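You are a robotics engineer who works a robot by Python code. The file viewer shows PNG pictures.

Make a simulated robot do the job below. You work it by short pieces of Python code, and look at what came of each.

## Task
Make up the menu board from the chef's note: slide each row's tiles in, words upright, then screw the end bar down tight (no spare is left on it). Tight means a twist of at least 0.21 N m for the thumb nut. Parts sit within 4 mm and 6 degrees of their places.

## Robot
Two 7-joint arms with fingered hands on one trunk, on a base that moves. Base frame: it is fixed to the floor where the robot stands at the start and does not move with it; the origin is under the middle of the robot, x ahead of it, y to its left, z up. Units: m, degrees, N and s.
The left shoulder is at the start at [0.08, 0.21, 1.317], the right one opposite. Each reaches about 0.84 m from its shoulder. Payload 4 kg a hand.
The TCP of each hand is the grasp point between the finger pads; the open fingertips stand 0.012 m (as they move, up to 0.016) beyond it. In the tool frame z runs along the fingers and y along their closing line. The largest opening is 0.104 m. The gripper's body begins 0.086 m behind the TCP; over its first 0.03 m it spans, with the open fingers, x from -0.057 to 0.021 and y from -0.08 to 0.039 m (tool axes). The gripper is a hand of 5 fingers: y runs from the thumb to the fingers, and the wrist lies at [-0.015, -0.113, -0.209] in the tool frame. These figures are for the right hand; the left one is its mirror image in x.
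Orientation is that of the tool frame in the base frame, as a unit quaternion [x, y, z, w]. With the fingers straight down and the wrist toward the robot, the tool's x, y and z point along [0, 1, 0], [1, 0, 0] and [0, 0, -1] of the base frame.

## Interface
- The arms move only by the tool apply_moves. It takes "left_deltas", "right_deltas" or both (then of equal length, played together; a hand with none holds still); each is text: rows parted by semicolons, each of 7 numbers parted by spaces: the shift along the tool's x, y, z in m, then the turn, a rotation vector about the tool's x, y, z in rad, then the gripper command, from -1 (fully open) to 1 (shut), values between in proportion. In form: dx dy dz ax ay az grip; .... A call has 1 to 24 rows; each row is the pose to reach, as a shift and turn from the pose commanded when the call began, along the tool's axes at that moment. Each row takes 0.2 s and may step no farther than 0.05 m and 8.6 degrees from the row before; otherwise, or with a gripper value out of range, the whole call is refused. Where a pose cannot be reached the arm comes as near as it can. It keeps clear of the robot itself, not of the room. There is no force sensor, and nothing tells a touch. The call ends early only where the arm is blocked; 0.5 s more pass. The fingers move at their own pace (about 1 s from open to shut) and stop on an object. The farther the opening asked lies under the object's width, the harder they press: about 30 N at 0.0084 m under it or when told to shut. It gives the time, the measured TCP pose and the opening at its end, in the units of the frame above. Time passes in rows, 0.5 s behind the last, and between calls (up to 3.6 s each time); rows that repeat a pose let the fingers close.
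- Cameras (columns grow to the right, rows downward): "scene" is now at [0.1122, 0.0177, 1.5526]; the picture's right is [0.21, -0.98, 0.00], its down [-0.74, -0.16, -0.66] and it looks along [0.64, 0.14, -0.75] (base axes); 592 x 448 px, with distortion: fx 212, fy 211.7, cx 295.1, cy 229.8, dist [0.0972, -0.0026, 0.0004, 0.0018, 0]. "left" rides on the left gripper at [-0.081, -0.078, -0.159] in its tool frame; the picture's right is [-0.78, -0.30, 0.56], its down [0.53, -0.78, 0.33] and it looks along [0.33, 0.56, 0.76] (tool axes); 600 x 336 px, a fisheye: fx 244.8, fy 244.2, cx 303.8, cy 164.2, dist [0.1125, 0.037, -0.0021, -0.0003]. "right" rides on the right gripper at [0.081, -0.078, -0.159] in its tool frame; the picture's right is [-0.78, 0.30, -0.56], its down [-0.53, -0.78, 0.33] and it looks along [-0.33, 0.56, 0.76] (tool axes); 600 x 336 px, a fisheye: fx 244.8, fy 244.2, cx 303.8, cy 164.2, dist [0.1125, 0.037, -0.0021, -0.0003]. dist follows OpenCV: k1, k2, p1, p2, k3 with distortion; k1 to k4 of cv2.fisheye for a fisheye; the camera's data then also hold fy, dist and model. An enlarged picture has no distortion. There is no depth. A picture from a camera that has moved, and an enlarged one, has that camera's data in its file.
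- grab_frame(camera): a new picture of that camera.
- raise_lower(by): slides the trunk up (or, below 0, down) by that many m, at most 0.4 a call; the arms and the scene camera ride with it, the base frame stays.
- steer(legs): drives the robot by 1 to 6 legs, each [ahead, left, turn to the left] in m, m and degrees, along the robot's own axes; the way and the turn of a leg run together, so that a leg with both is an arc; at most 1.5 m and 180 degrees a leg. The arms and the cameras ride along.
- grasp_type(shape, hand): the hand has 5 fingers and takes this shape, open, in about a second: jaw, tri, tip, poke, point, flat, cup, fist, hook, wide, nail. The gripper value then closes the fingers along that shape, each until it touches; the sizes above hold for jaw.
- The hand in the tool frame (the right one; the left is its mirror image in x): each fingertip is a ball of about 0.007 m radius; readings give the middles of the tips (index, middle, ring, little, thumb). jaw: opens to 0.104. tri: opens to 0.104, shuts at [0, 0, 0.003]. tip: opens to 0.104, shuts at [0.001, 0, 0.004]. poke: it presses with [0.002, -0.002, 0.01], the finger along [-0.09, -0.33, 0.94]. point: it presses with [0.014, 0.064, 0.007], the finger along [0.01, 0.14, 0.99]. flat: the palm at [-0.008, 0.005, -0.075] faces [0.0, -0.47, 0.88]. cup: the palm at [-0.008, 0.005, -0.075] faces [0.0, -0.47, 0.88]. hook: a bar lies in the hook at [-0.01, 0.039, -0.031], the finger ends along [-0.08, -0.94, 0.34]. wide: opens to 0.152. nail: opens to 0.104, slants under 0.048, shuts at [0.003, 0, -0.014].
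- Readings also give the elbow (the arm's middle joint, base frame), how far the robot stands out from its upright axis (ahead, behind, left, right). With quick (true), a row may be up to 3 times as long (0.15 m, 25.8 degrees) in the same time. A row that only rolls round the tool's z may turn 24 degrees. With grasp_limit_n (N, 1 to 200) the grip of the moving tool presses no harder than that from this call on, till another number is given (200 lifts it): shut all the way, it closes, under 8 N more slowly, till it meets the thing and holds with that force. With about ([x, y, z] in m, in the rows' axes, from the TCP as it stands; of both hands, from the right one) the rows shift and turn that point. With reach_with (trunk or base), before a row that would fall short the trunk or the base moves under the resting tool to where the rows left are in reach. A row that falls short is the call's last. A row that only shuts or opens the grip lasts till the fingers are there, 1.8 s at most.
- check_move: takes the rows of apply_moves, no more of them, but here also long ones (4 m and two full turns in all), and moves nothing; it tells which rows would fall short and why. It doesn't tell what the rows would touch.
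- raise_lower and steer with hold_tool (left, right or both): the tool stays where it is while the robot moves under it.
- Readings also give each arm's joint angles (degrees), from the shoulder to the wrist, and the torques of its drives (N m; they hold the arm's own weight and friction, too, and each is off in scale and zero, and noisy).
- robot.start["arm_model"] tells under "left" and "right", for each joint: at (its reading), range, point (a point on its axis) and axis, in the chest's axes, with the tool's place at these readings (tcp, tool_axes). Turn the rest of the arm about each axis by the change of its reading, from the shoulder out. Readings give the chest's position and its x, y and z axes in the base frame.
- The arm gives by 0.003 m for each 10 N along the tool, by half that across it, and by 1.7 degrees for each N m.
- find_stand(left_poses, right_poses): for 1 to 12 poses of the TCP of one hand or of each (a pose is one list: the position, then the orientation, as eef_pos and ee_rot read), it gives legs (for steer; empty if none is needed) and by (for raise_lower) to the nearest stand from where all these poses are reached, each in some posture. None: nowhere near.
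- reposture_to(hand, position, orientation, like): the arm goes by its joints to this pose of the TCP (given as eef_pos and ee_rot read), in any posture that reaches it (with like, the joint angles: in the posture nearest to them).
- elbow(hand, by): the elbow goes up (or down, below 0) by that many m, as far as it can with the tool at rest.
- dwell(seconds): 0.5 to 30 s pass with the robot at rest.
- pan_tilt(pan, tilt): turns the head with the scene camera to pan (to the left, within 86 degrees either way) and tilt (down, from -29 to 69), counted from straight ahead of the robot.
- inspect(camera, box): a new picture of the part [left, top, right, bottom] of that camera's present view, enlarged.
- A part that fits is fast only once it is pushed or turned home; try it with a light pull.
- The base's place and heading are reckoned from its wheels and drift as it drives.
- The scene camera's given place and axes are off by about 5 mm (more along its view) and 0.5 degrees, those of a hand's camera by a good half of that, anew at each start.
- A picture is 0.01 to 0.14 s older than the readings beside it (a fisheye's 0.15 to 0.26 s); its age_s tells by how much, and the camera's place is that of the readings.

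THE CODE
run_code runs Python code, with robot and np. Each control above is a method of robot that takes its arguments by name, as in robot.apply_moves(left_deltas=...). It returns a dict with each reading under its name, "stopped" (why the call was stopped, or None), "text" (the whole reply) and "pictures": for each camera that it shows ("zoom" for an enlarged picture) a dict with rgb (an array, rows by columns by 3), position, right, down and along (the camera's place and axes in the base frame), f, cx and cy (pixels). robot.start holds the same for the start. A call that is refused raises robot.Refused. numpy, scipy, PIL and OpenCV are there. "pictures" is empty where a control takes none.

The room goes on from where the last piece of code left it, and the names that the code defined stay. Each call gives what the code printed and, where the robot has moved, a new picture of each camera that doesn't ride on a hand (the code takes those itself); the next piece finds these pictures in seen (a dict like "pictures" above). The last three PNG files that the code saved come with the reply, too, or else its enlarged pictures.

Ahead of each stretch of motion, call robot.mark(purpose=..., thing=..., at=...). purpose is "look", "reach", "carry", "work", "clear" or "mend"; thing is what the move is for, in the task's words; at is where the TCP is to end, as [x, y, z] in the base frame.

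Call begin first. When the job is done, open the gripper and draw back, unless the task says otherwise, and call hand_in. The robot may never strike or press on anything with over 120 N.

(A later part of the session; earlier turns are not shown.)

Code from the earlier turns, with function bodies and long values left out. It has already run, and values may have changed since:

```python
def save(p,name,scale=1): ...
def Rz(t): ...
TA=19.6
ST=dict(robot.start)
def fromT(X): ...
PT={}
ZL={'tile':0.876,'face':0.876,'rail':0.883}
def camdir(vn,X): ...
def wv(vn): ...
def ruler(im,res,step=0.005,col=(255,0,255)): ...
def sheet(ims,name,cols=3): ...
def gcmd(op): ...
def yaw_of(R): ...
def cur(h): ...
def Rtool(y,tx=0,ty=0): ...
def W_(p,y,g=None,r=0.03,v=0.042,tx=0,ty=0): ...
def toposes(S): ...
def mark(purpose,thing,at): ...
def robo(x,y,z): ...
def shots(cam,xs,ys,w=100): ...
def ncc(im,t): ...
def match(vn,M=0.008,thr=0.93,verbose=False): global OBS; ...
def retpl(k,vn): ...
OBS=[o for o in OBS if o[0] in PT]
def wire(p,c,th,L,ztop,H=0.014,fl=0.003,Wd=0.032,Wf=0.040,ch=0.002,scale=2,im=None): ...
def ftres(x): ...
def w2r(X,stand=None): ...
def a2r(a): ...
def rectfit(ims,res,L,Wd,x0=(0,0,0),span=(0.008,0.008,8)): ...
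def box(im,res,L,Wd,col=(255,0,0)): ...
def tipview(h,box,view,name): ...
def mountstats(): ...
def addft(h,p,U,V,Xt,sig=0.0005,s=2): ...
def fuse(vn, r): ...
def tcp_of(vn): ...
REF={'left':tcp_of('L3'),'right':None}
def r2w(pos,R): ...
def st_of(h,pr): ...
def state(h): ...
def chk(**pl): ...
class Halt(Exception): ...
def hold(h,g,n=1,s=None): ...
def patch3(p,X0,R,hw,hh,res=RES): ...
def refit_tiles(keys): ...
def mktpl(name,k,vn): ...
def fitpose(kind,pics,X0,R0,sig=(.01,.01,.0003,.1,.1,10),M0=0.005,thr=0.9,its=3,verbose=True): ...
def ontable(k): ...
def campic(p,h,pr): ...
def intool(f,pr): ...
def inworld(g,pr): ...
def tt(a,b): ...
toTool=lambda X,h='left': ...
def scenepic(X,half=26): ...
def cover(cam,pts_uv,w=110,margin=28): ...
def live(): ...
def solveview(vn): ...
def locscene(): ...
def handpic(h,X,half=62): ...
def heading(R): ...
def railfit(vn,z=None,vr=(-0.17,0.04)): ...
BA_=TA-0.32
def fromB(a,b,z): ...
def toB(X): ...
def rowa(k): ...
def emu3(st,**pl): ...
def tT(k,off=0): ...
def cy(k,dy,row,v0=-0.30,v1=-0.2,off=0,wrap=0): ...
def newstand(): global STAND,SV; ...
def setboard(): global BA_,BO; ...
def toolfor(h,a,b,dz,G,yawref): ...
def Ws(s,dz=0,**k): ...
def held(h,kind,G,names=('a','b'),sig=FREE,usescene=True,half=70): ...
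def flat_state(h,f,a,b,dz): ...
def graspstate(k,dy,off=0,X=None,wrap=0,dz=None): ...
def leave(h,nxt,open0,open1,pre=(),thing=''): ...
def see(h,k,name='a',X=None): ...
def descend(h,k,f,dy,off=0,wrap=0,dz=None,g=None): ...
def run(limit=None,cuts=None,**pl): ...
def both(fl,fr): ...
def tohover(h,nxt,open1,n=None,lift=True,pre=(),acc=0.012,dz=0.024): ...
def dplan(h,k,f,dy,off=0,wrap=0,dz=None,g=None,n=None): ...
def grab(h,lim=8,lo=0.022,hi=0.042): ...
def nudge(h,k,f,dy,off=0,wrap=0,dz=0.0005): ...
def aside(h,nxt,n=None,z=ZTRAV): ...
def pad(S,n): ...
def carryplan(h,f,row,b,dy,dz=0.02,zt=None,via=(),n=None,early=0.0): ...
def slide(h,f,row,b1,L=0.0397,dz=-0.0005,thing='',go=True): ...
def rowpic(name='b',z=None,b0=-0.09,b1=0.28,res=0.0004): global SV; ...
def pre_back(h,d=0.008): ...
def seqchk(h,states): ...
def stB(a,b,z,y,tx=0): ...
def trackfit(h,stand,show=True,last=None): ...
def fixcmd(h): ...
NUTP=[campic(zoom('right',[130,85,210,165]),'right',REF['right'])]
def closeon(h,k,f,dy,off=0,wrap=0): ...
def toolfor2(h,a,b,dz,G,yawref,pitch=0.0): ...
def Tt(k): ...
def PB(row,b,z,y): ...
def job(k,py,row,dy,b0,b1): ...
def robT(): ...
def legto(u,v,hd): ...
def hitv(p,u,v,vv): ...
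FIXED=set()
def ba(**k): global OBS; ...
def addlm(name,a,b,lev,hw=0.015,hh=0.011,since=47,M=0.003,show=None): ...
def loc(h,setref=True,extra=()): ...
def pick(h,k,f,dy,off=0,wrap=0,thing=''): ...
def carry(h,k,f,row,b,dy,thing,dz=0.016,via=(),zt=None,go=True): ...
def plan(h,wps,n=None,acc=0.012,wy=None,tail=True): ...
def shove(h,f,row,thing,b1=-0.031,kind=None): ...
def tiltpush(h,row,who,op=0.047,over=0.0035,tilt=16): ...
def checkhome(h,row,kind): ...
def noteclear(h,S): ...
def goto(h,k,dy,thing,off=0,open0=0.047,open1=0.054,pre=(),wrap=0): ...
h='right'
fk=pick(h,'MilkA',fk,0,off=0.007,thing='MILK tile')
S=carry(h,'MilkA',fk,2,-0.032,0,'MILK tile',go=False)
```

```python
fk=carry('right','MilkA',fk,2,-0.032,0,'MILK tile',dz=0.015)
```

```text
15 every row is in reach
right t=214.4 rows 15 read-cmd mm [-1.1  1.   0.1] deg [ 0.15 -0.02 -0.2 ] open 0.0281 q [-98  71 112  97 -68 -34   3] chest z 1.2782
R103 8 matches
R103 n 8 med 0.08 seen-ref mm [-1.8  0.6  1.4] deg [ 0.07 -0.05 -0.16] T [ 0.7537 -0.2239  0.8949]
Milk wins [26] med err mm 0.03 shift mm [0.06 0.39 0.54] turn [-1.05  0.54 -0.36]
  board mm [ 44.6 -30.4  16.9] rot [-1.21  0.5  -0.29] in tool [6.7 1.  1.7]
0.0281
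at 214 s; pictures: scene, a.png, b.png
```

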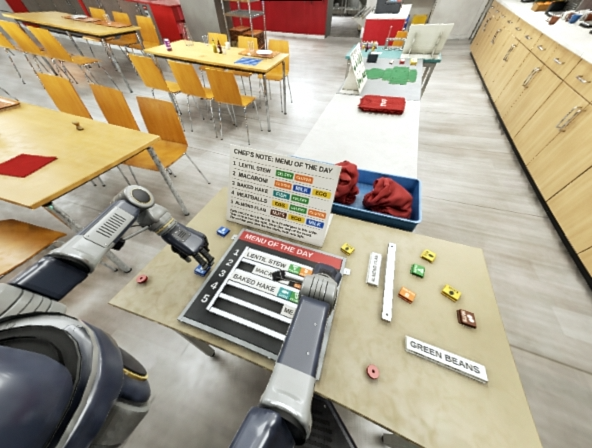

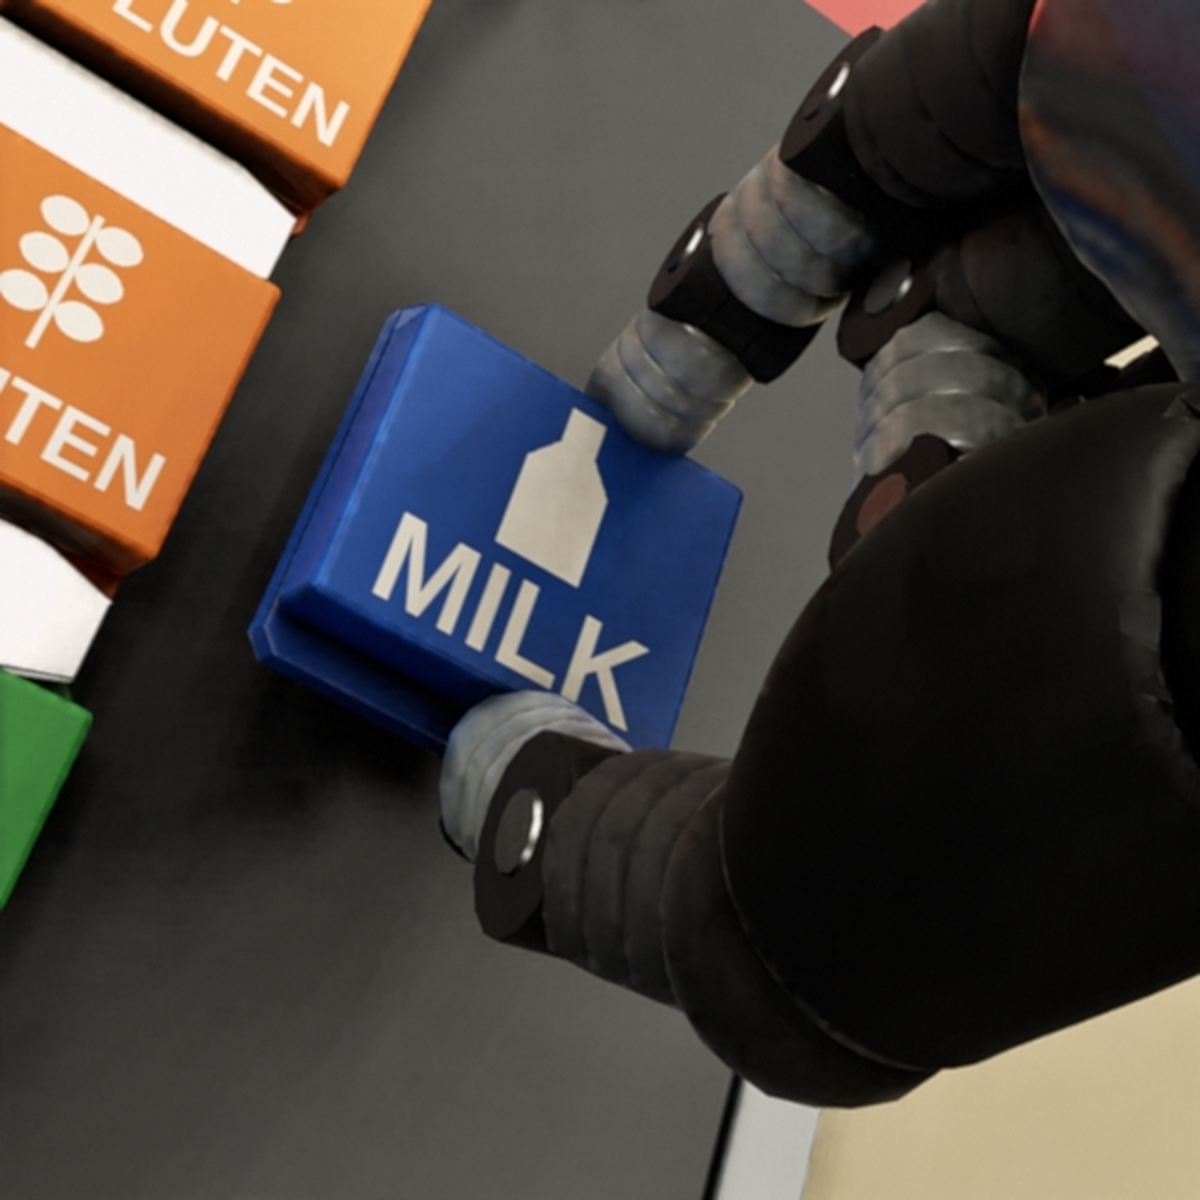

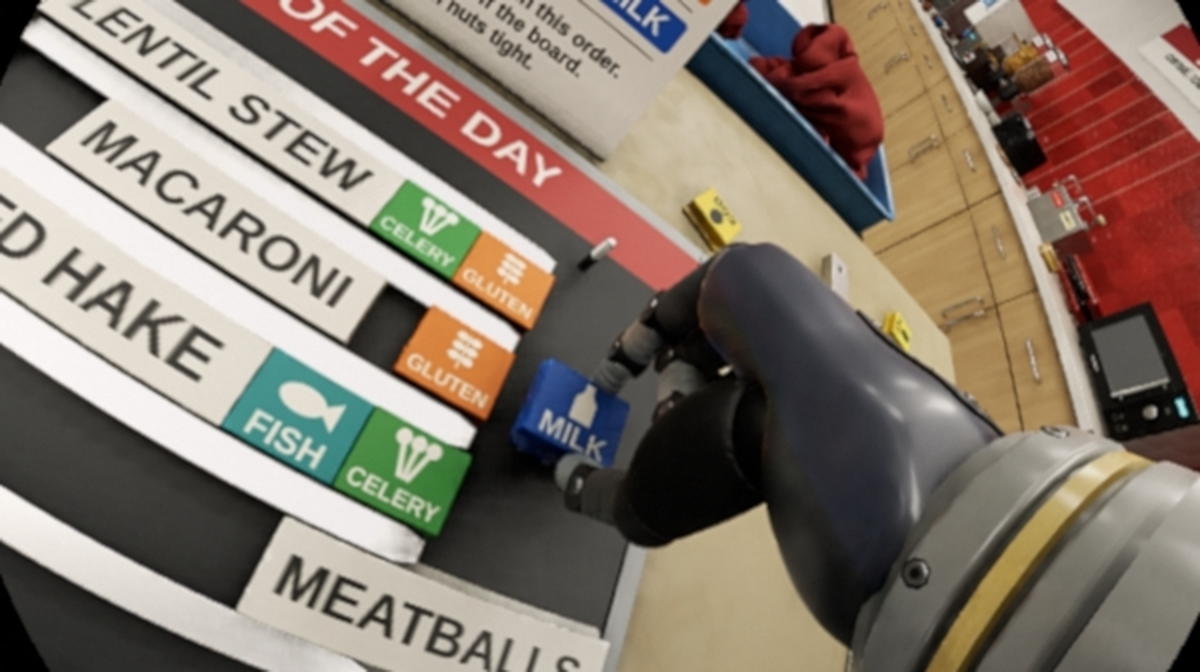

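```python
h='right'
G=slide(h,fk,2,-0.0065,dz=-0.0003,thing='MILK tile')
fk=held(h,'Milk',G,usescene=False); print(ST['right_opening'],ST['right_joint torques'])
```

```text
8 every row is in reach
right t=216.1 rows 8 read-cmd mm [ 2.4  0.2 -0.5] deg [-0.29 -0.07  0.03] open 0.0287 q [-97  70 112  91 -75 -32  11] chest z 1.2796
R104 8 matches
R104 n 8 med 0.08 seen-ref mm [ 1.  -0.8 -0.2] deg [-0.36 -0.08  0.04] T [ 0.7559 -0.2011  0.8773]
Milk wins [26] med err mm 0.03 shift mm [-0.57 -0.52  0.31] turn [ 1.08 -0.29  0.9 ]
  board mm [46.2 -8.1 -0.3] rot [-0.09  0.13  0.55] in tool [6.2 0.5 1.3]
0.0287 [0.31, 11.39, -4.22, 0.46, 0.07, 0.8, 0.06]
at 216 s; pictures: scene, a.png
```

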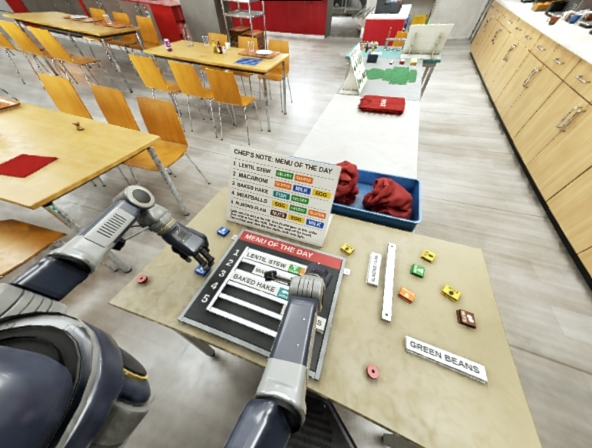

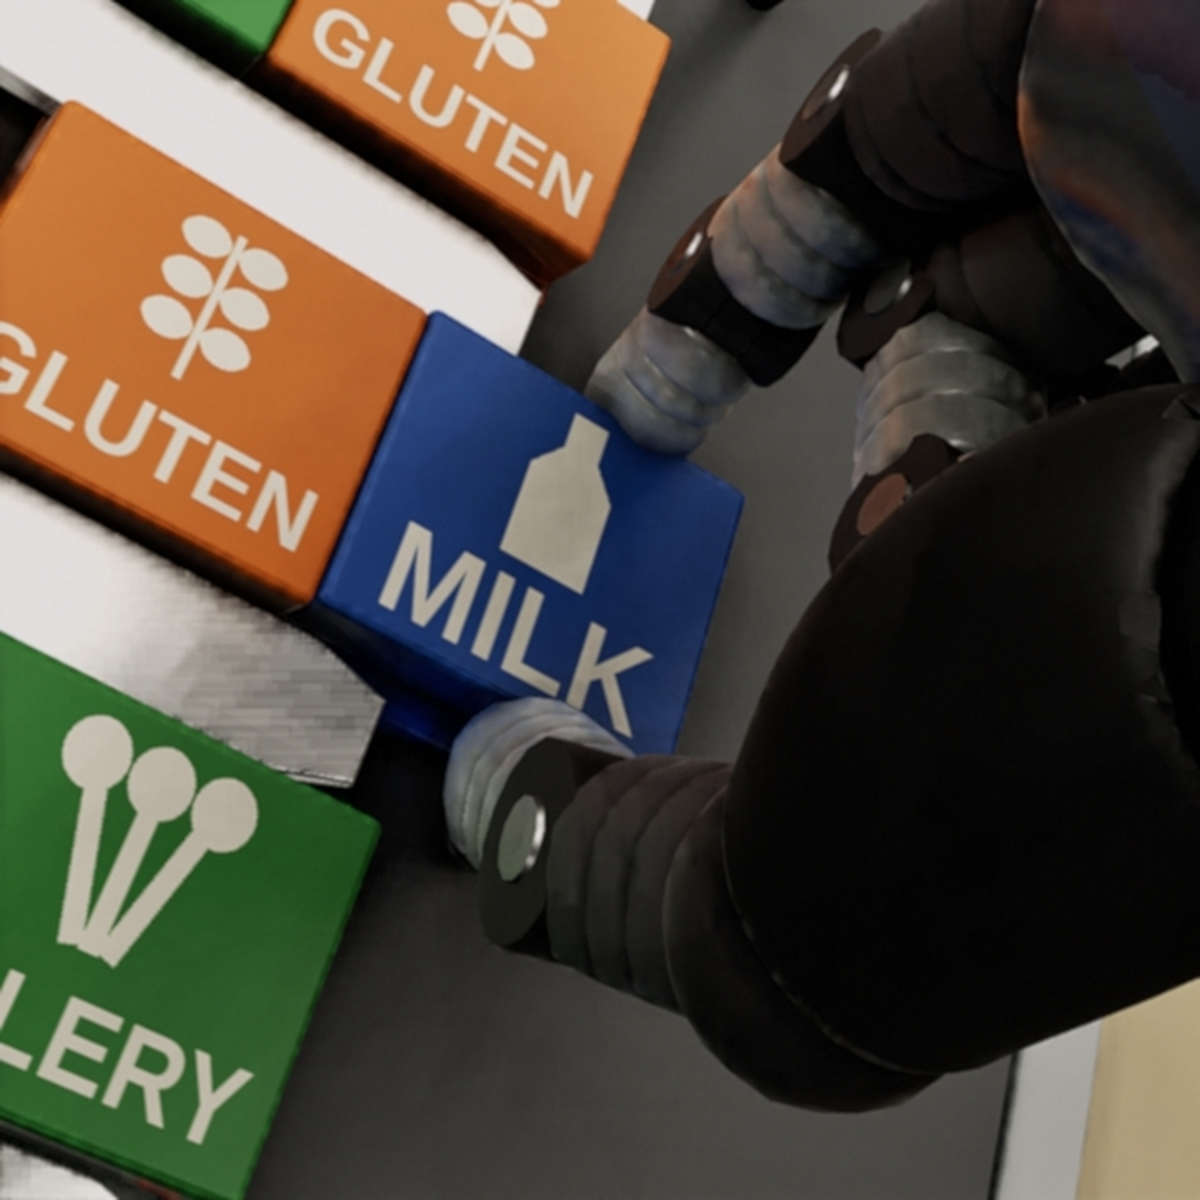

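```python
h='right'
fe=goto(h,'EggA',-90,'EGG tile',open0=0.040)
```

```text
16 every row is in reach note gap 0.025
right t=220.2 rows 16 read-cmd mm [ 0.8  0.6 -1.9] deg [-0.08 -0.01 -0.23] open 0.0523 q [-31  64  82  50 -27 -74 -87] chest z 1.2783
R105 10 matches
R105 n 9 med 0.05 seen-ref mm [-0.4 -0.2 -0.4] deg [-0.07  0.09 -0.18] T [ 0.9635 -0.2826  0.8863]
Egg wins [21] med err mm 0.02 shift mm [-0.06  1.27  0.11] turn [-0.    0.01 -0.07]
  in tool [-0.4 -1.  23.8]
at 220 s; pictures: scene, a.png, b.png
```

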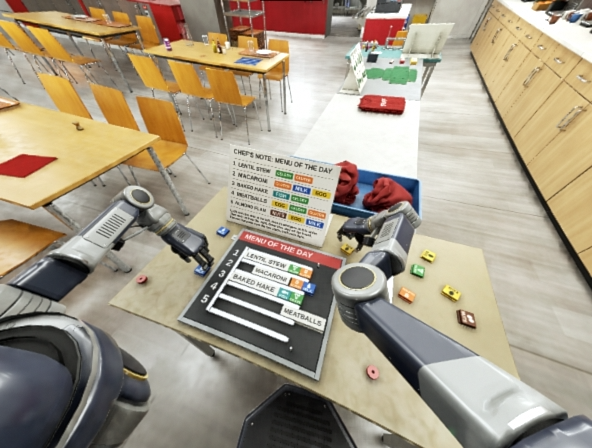

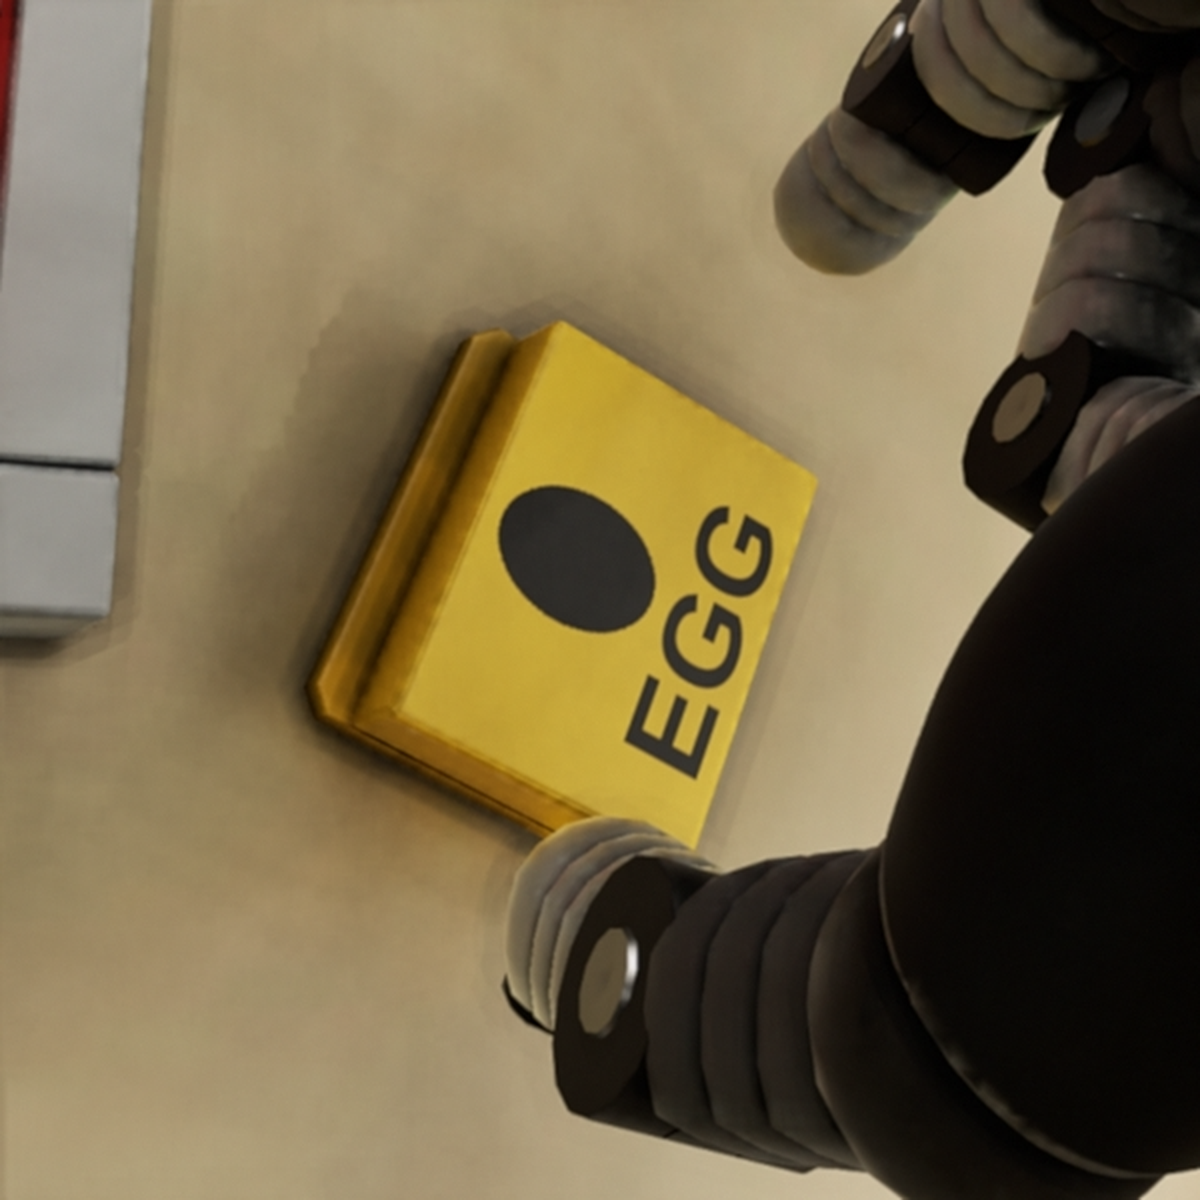

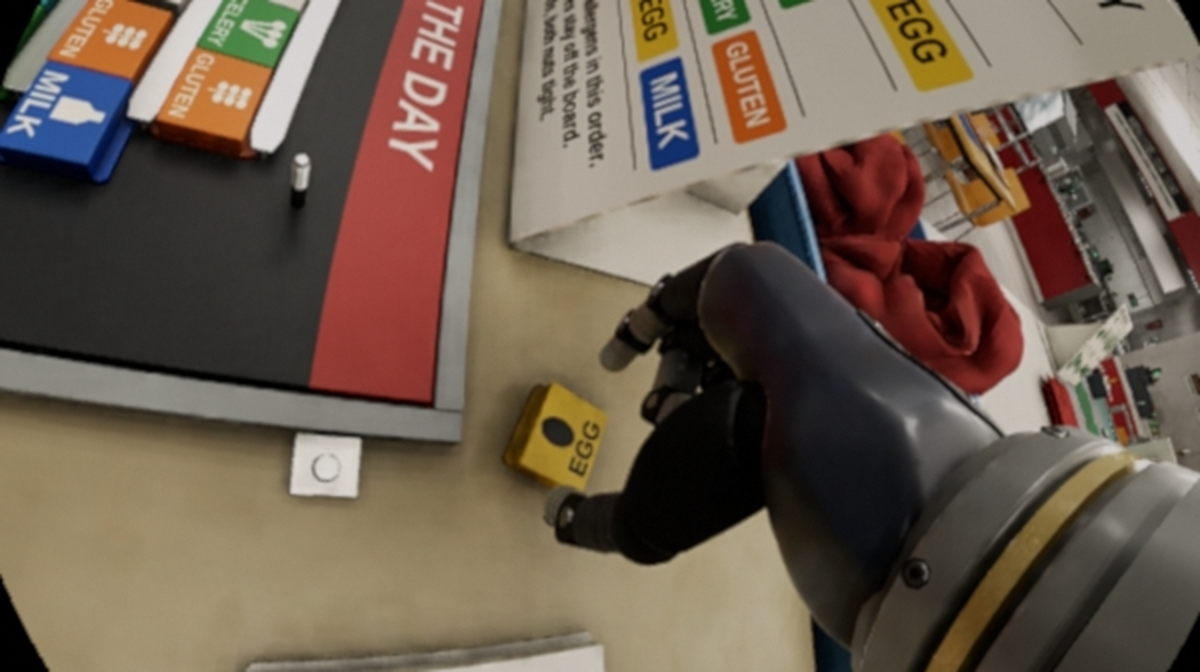

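```python
h='right'
addlm('f0',0.194,-0.088,'face',0.009,0.009,since=82); addlm('f1',0.15,-0.086,'face',0.008,0.008,since=82)
fe=pick(h,'EggA',fe,-90,thing='EGG tile')
S=carry(h,'EggA',fe,2,-0.075,-90,'EGG tile',go=False); print(noteclear(h,S))
```

```text
f0 R82 5 of 12 spread mm [0.62 0.85]
f1 R90 4 of 10 spread mm [0.1  1.45]
right t=221.6 rows 6 read-cmd mm [1.7 2.2 0. ] deg [ 0.1  -0.33  0.24] open 0.0523 q [-29  63  83  46 -27 -70 -88] chest z 1.2786
R106 12 matches
R106 n 10 med 0.25 seen-ref mm [ 0.7  1.5 -0.4] deg [-0.06 -0.29  0.31] T [ 0.9647 -0.2826  0.863 ]
Egg wins [21] med err mm 0.02 shift mm [ 0.36 -0.59 -0.13] turn [ 0.   -0.01  0.09]
  in tool [ 0.9 -1.   0.7]
right t=223.6 rows 4 read-cmd mm [1.2 0.6 0.4] deg [ 0.16 -0.05 -0.18] open 0.0358 q [-29  63  83  46 -27 -70 -88] chest z 1.2786
[0.0002, 0.024, 0.0045] [-0.0001, -0.0262, 0.0029]
R107 10 matches
R107 n 9 med 0.04 seen-ref mm [ 0.3 -0.4 -0. ] deg [-0.06  0.04 -0.09] T [ 0.9648 -0.2831  0.8629]
Egg wins [20] med err mm 0.02 shift mm [ 0.31 -0.74  0.87] turn [-0.   -0.22 -0.57]
  board mm [253.7 -94.9 -13.2] rot [  0.18   0.01 155.6 ] in tool [ 1.3 -0.2 -0.2]
25 every row is in reach
0.022
at 224 s; pictures: scene, a.png
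```

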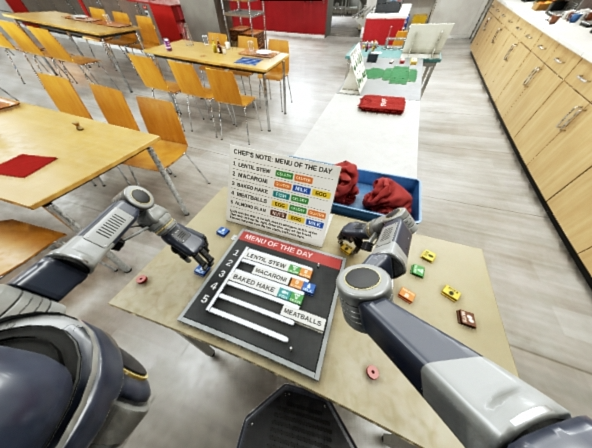

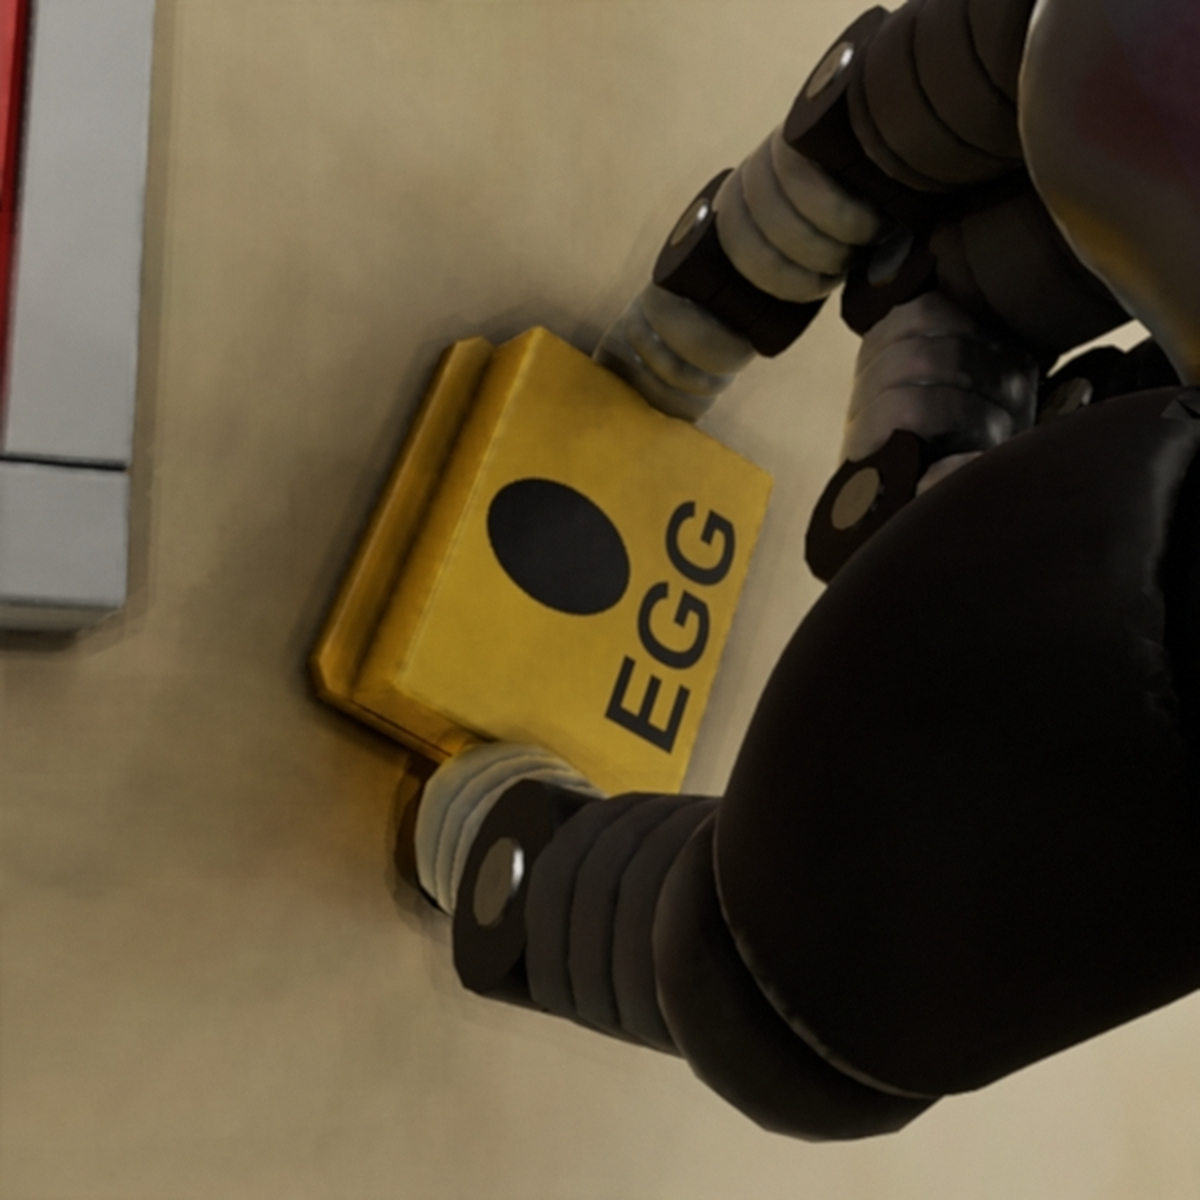

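```python
for k in ('f0','f1'): PT.pop(k); FIXED.discard(k)
OBS[:]=[o for o in OBS if o[0] not in ('f0','f1')]; EXTRA=[]
for nm,b in (('p0',0.018),('p2',0.0577),('p3',0.11),('p4',0.16),('p5',0.21)): addlm(nm,rowa(1),b,'top',since=99)
fe=carry('right','EggA',fe,2,-0.075,-90,'EGG tile')
```

```text
p0 R103 5 of 5 spread mm [0.15 0.05]
p2 R107 3 of 3 spread mm [0.15 0.05]
p3 R106 6 of 6 spread mm [0.13 0.03]
p4 R107 4 of 4 spread mm [0.13 0.05]
p5 R107 4 of 4 spread mm [0.12 0.03]
25 every row is in reach
right t=229.4 rows 25 read-cmd mm [ 0.5  1.2 -0.2] deg [ 0.28  0.06 -0.05] open 0.0353 q [ -77   69   96   64 -108  -88  112] chest z 1.2788
R108 11 matches
R108 n 11 med 0.15 seen-ref mm [-0.4  1.6  0.6] deg [ 0.22  0.12 -0.09] T [ 0.7549 -0.2605  0.8932]
Egg wins [20] med err mm 0.02 shift mm [-0.03 -0.2  -0.1 ] turn [ 0.14  0.12 -0.21]
  board mm [ 46.2 -73.6  16.5] rot [0.26 0.21 0.01] in tool [ 1.2 -0.   0.4]
0.0353
at 229 s; pictures: scene, a.png, b.png
```

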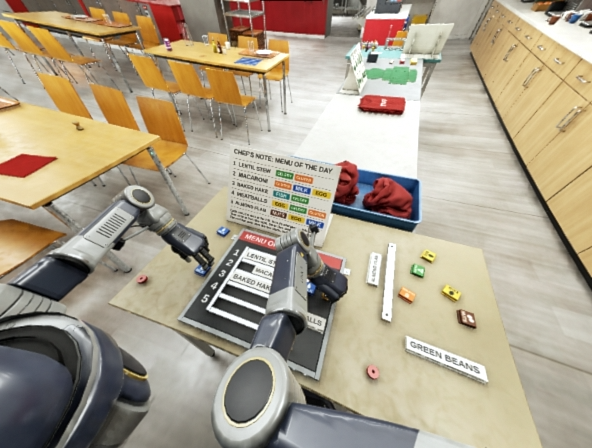

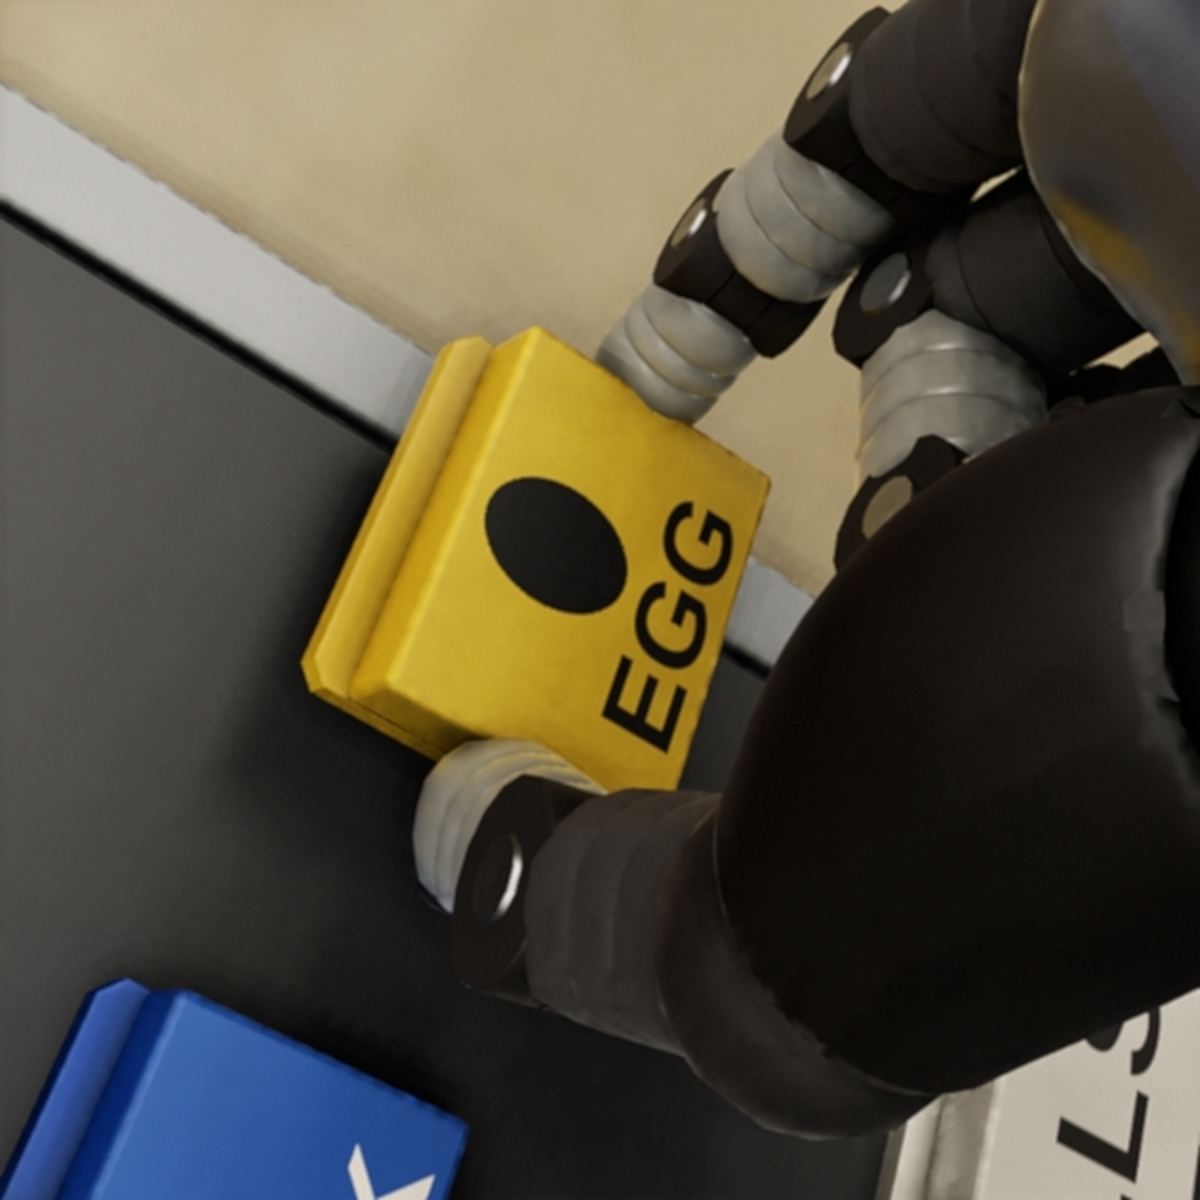

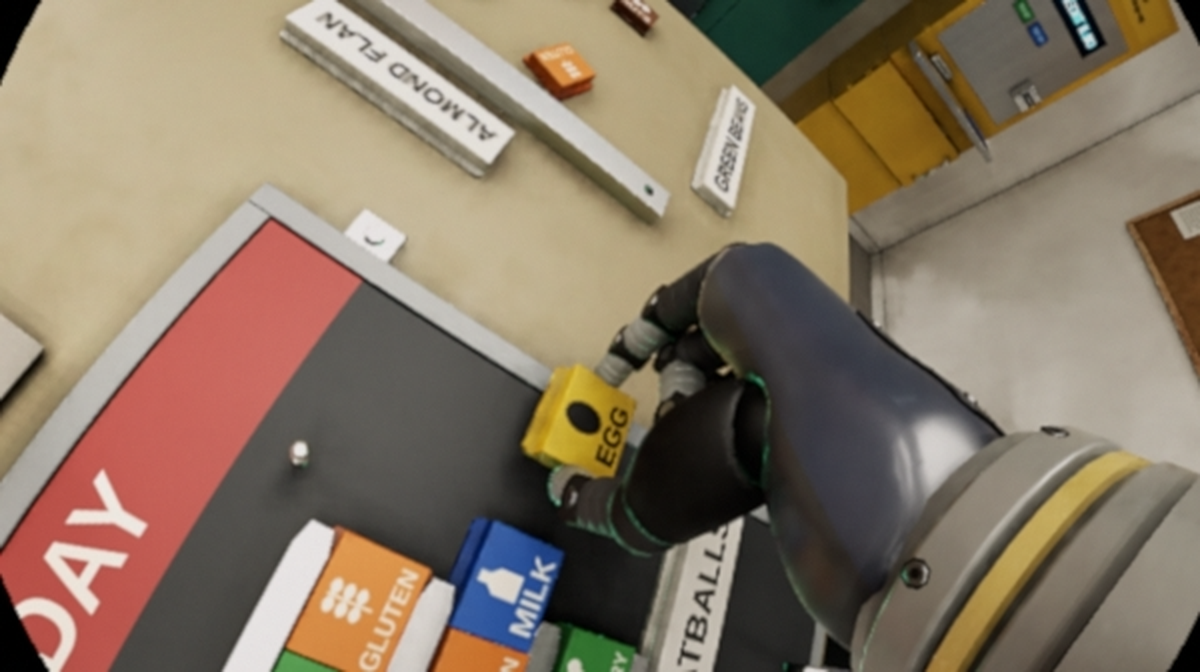

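```python
h='right'
G=slide(h,fe,2,-0.012,dz=-0.0002,thing='EGG tile')
fe=held(h,'Egg',G,usescene=False); print(ST['right_opening'],ST['right_joint torques'])
S=tiltpush(h,2,'fingers'); print(len(S),chk(right=S))
```

```text
11 every row is in reach
right t=231.7 rows 11 read-cmd mm [ 1.8 -1.2 -1.2] deg [ 0.07 -0.06  0.04] open 0.0354 q [ -71   69   94   45 -108  -93  124] chest z 1.2799
R109 9 matches
R109 n 9 med 0.11 seen-ref mm [-0.1 -0.7  0.1] deg [-0.03 -0.11 -0.03] T [ 0.7548 -0.1995  0.8766]
Egg wins [20] med err mm 0.02 shift mm [-0.34 -0.11  0.28] turn [-0.08 -0.12  0.89]
  board mm [ 45.4 -12.8   0.1] rot [0.07 0.12 0.86] in tool [0.9 0.1 0.1]
0.0354 [0.47, 14.75, -2.38, 0.26, -0.3, -0.16, -0.04]
13 every row is in reach
at 232 s; pictures: scene, a.png
```

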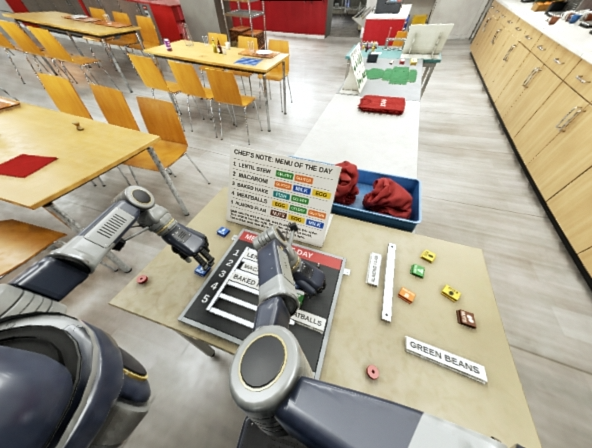

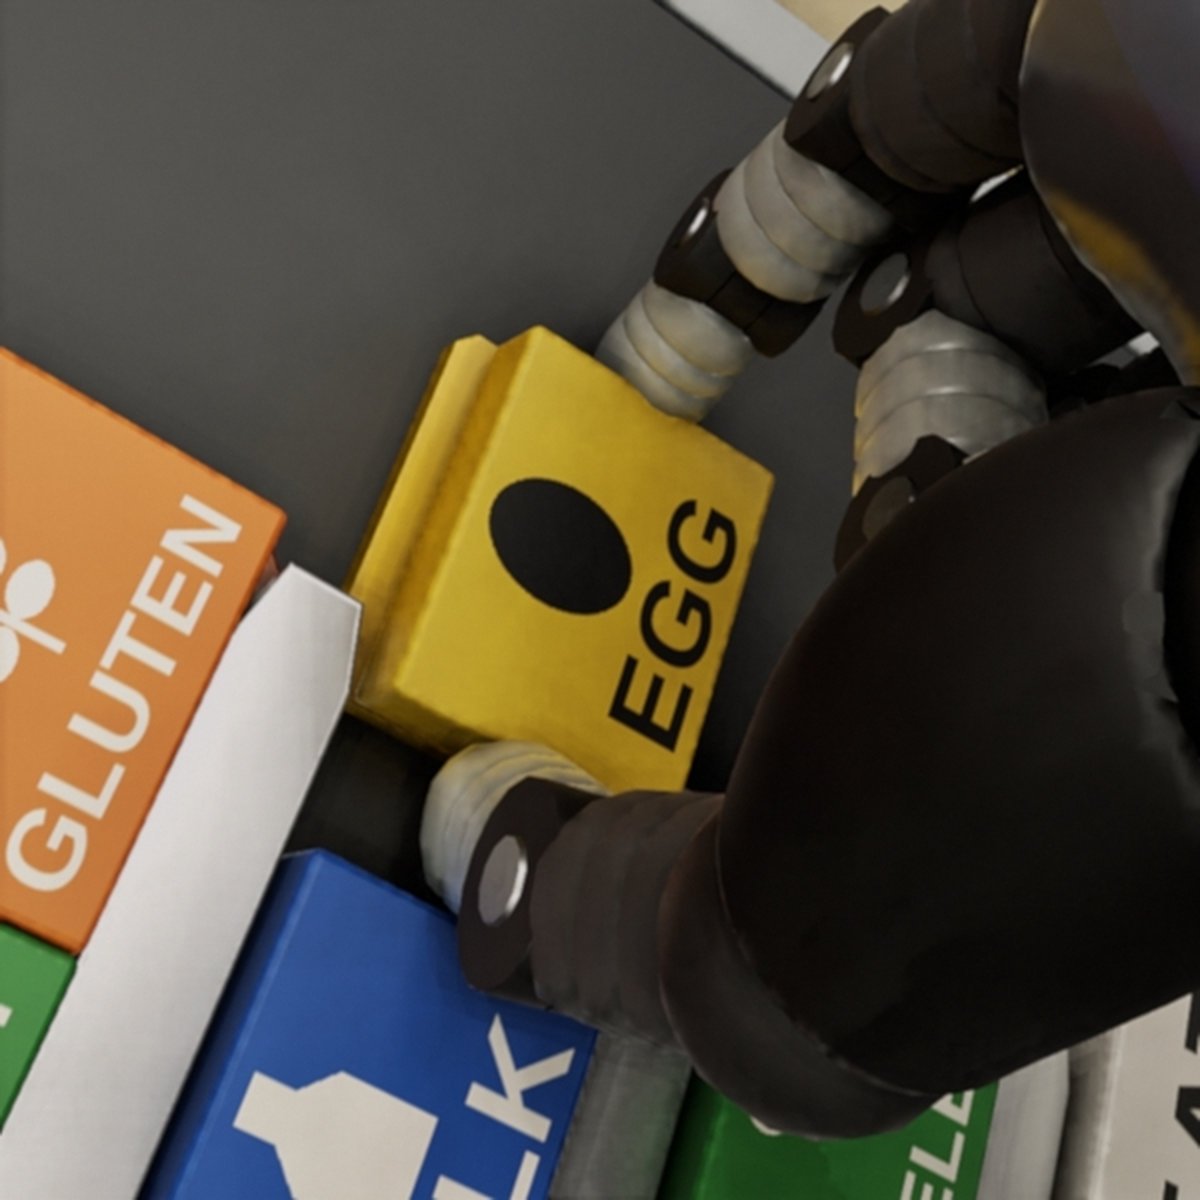

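```python
h='right'
mark('work','row 2 tiles',S[-1][:3]); run(right=S); print(ST['right_joint torques'],ST['right_fingertips'][0])
checkhome(h,2,'Egg')
```

```text
right t=235.6 rows 13 read-cmd mm [ 1.6  0.  -0.9] deg [-0.07  0.04  0.24] open 0.0492 q [ -74   74   98   57 -100  -83  117] chest z 1.2785
[-0.11, 15.07, -3.12, -0.87, 0.19, 0.0, -0.05] [0.0, 0.0323, 0.0038]
R110 11 matches
R110 n 11 med 0.10 seen-ref mm [-0.2 -0.1 -0.6] deg [-0.13  0.02  0.33] T [ 0.7563 -0.1639  0.8858]
Egg wins [21] med err mm 0.02 shift mm [-0.17  0.07  0.04] turn [ 0.    0.   -0.11]
last tile centre [ 45.9  18.1 876.4] trailing face -1.8
at 236 s; pictures: scene, a.png, b.png
```

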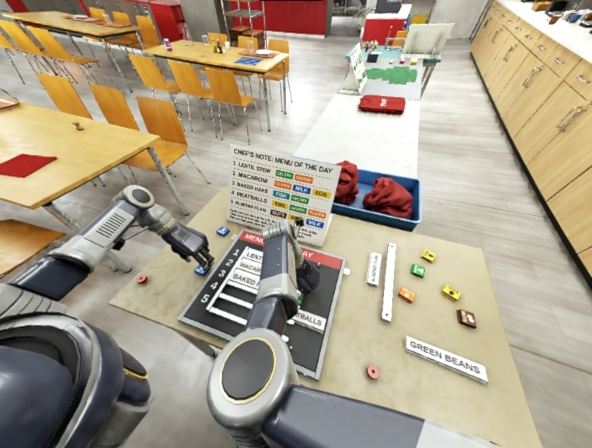

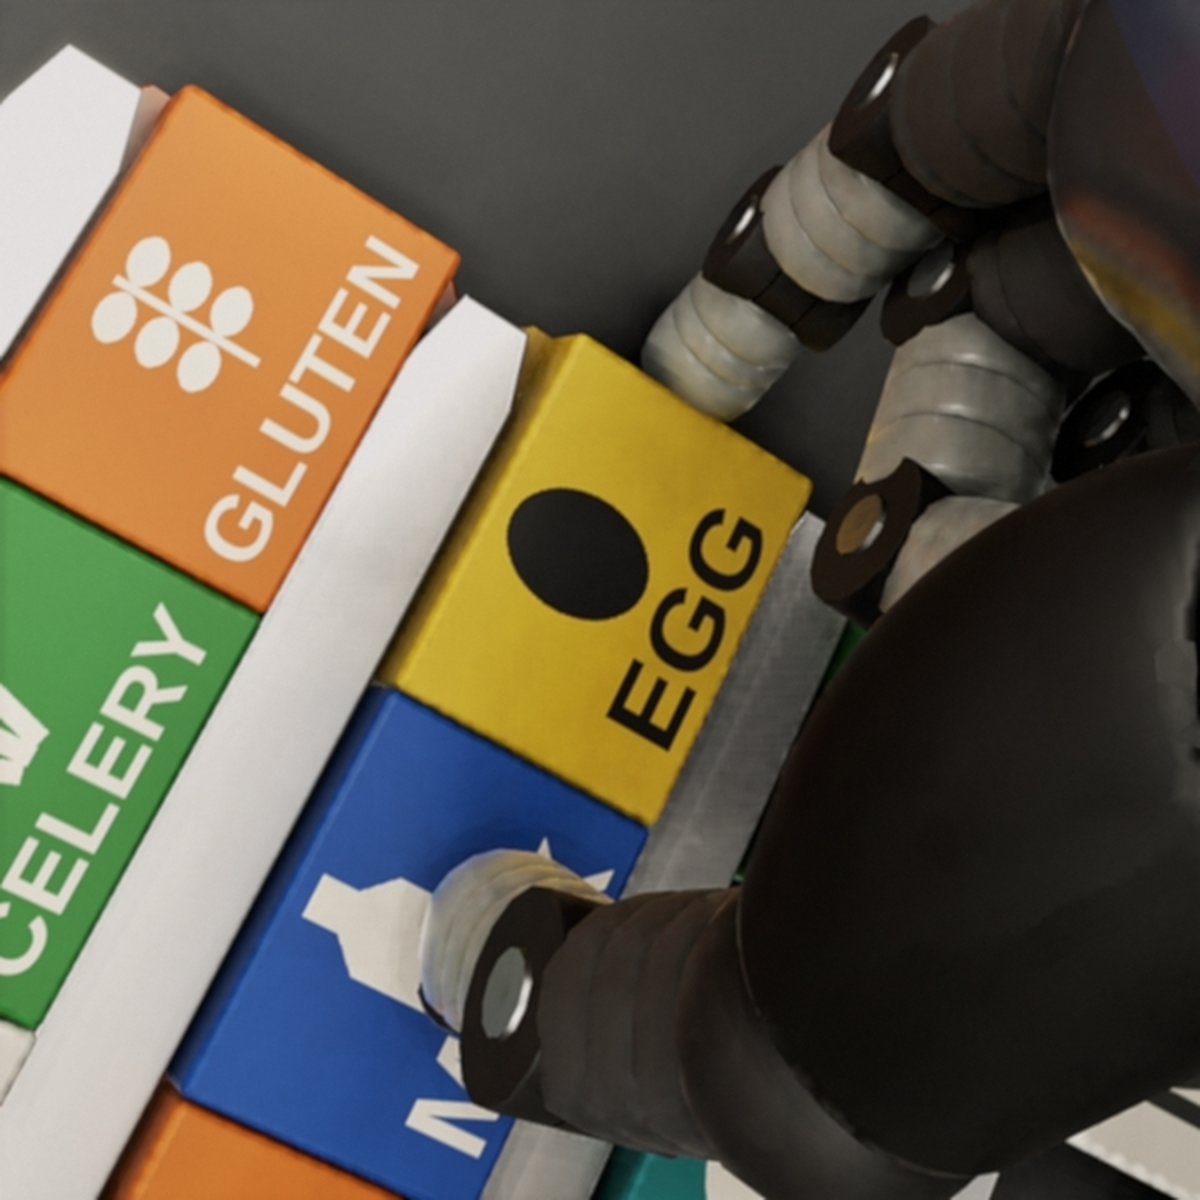

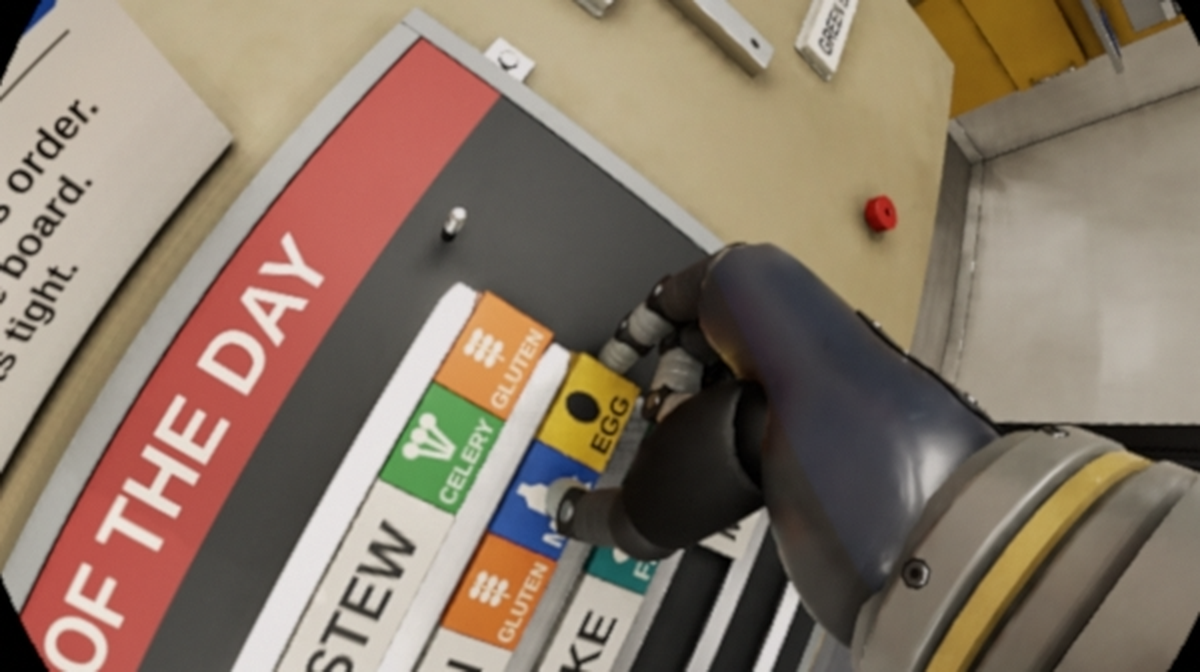

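```python
h='right'
NUTP.append(handpic(h,fromT([0.606,-0.406,0.858]),18)); save(NUTP[-1],'c.png',1)
fe=goto(h,'EggB',90,'EGG tile',open0=None,pre=pre_back(h))
```

```text
21 every row is in reach note gap 0.132
right t=240.0 rows 21 read-cmd mm [ 1.   0.9 -0. ] deg [ 0.   -0.08  0.24] open 0.053 q [-18  73 102  57 -67 -35 -22] chest z 1.2786
R111 2 matches
R111 n 2 med 0.04 seen-ref mm [-0.3  0.1  0.5] deg [-0.02 -0.03  0.2 ] T [ 1.0323 -0.5557  0.8871]
Egg wins [21] med err mm 0.02 shift mm [ 1.29  0.39 -0.18] turn [-0.    0.01 -0.04]
  in tool [-1.3  0.4 24.5]
at 240 s; pictures: scene, c.png, a.png, b.png
```

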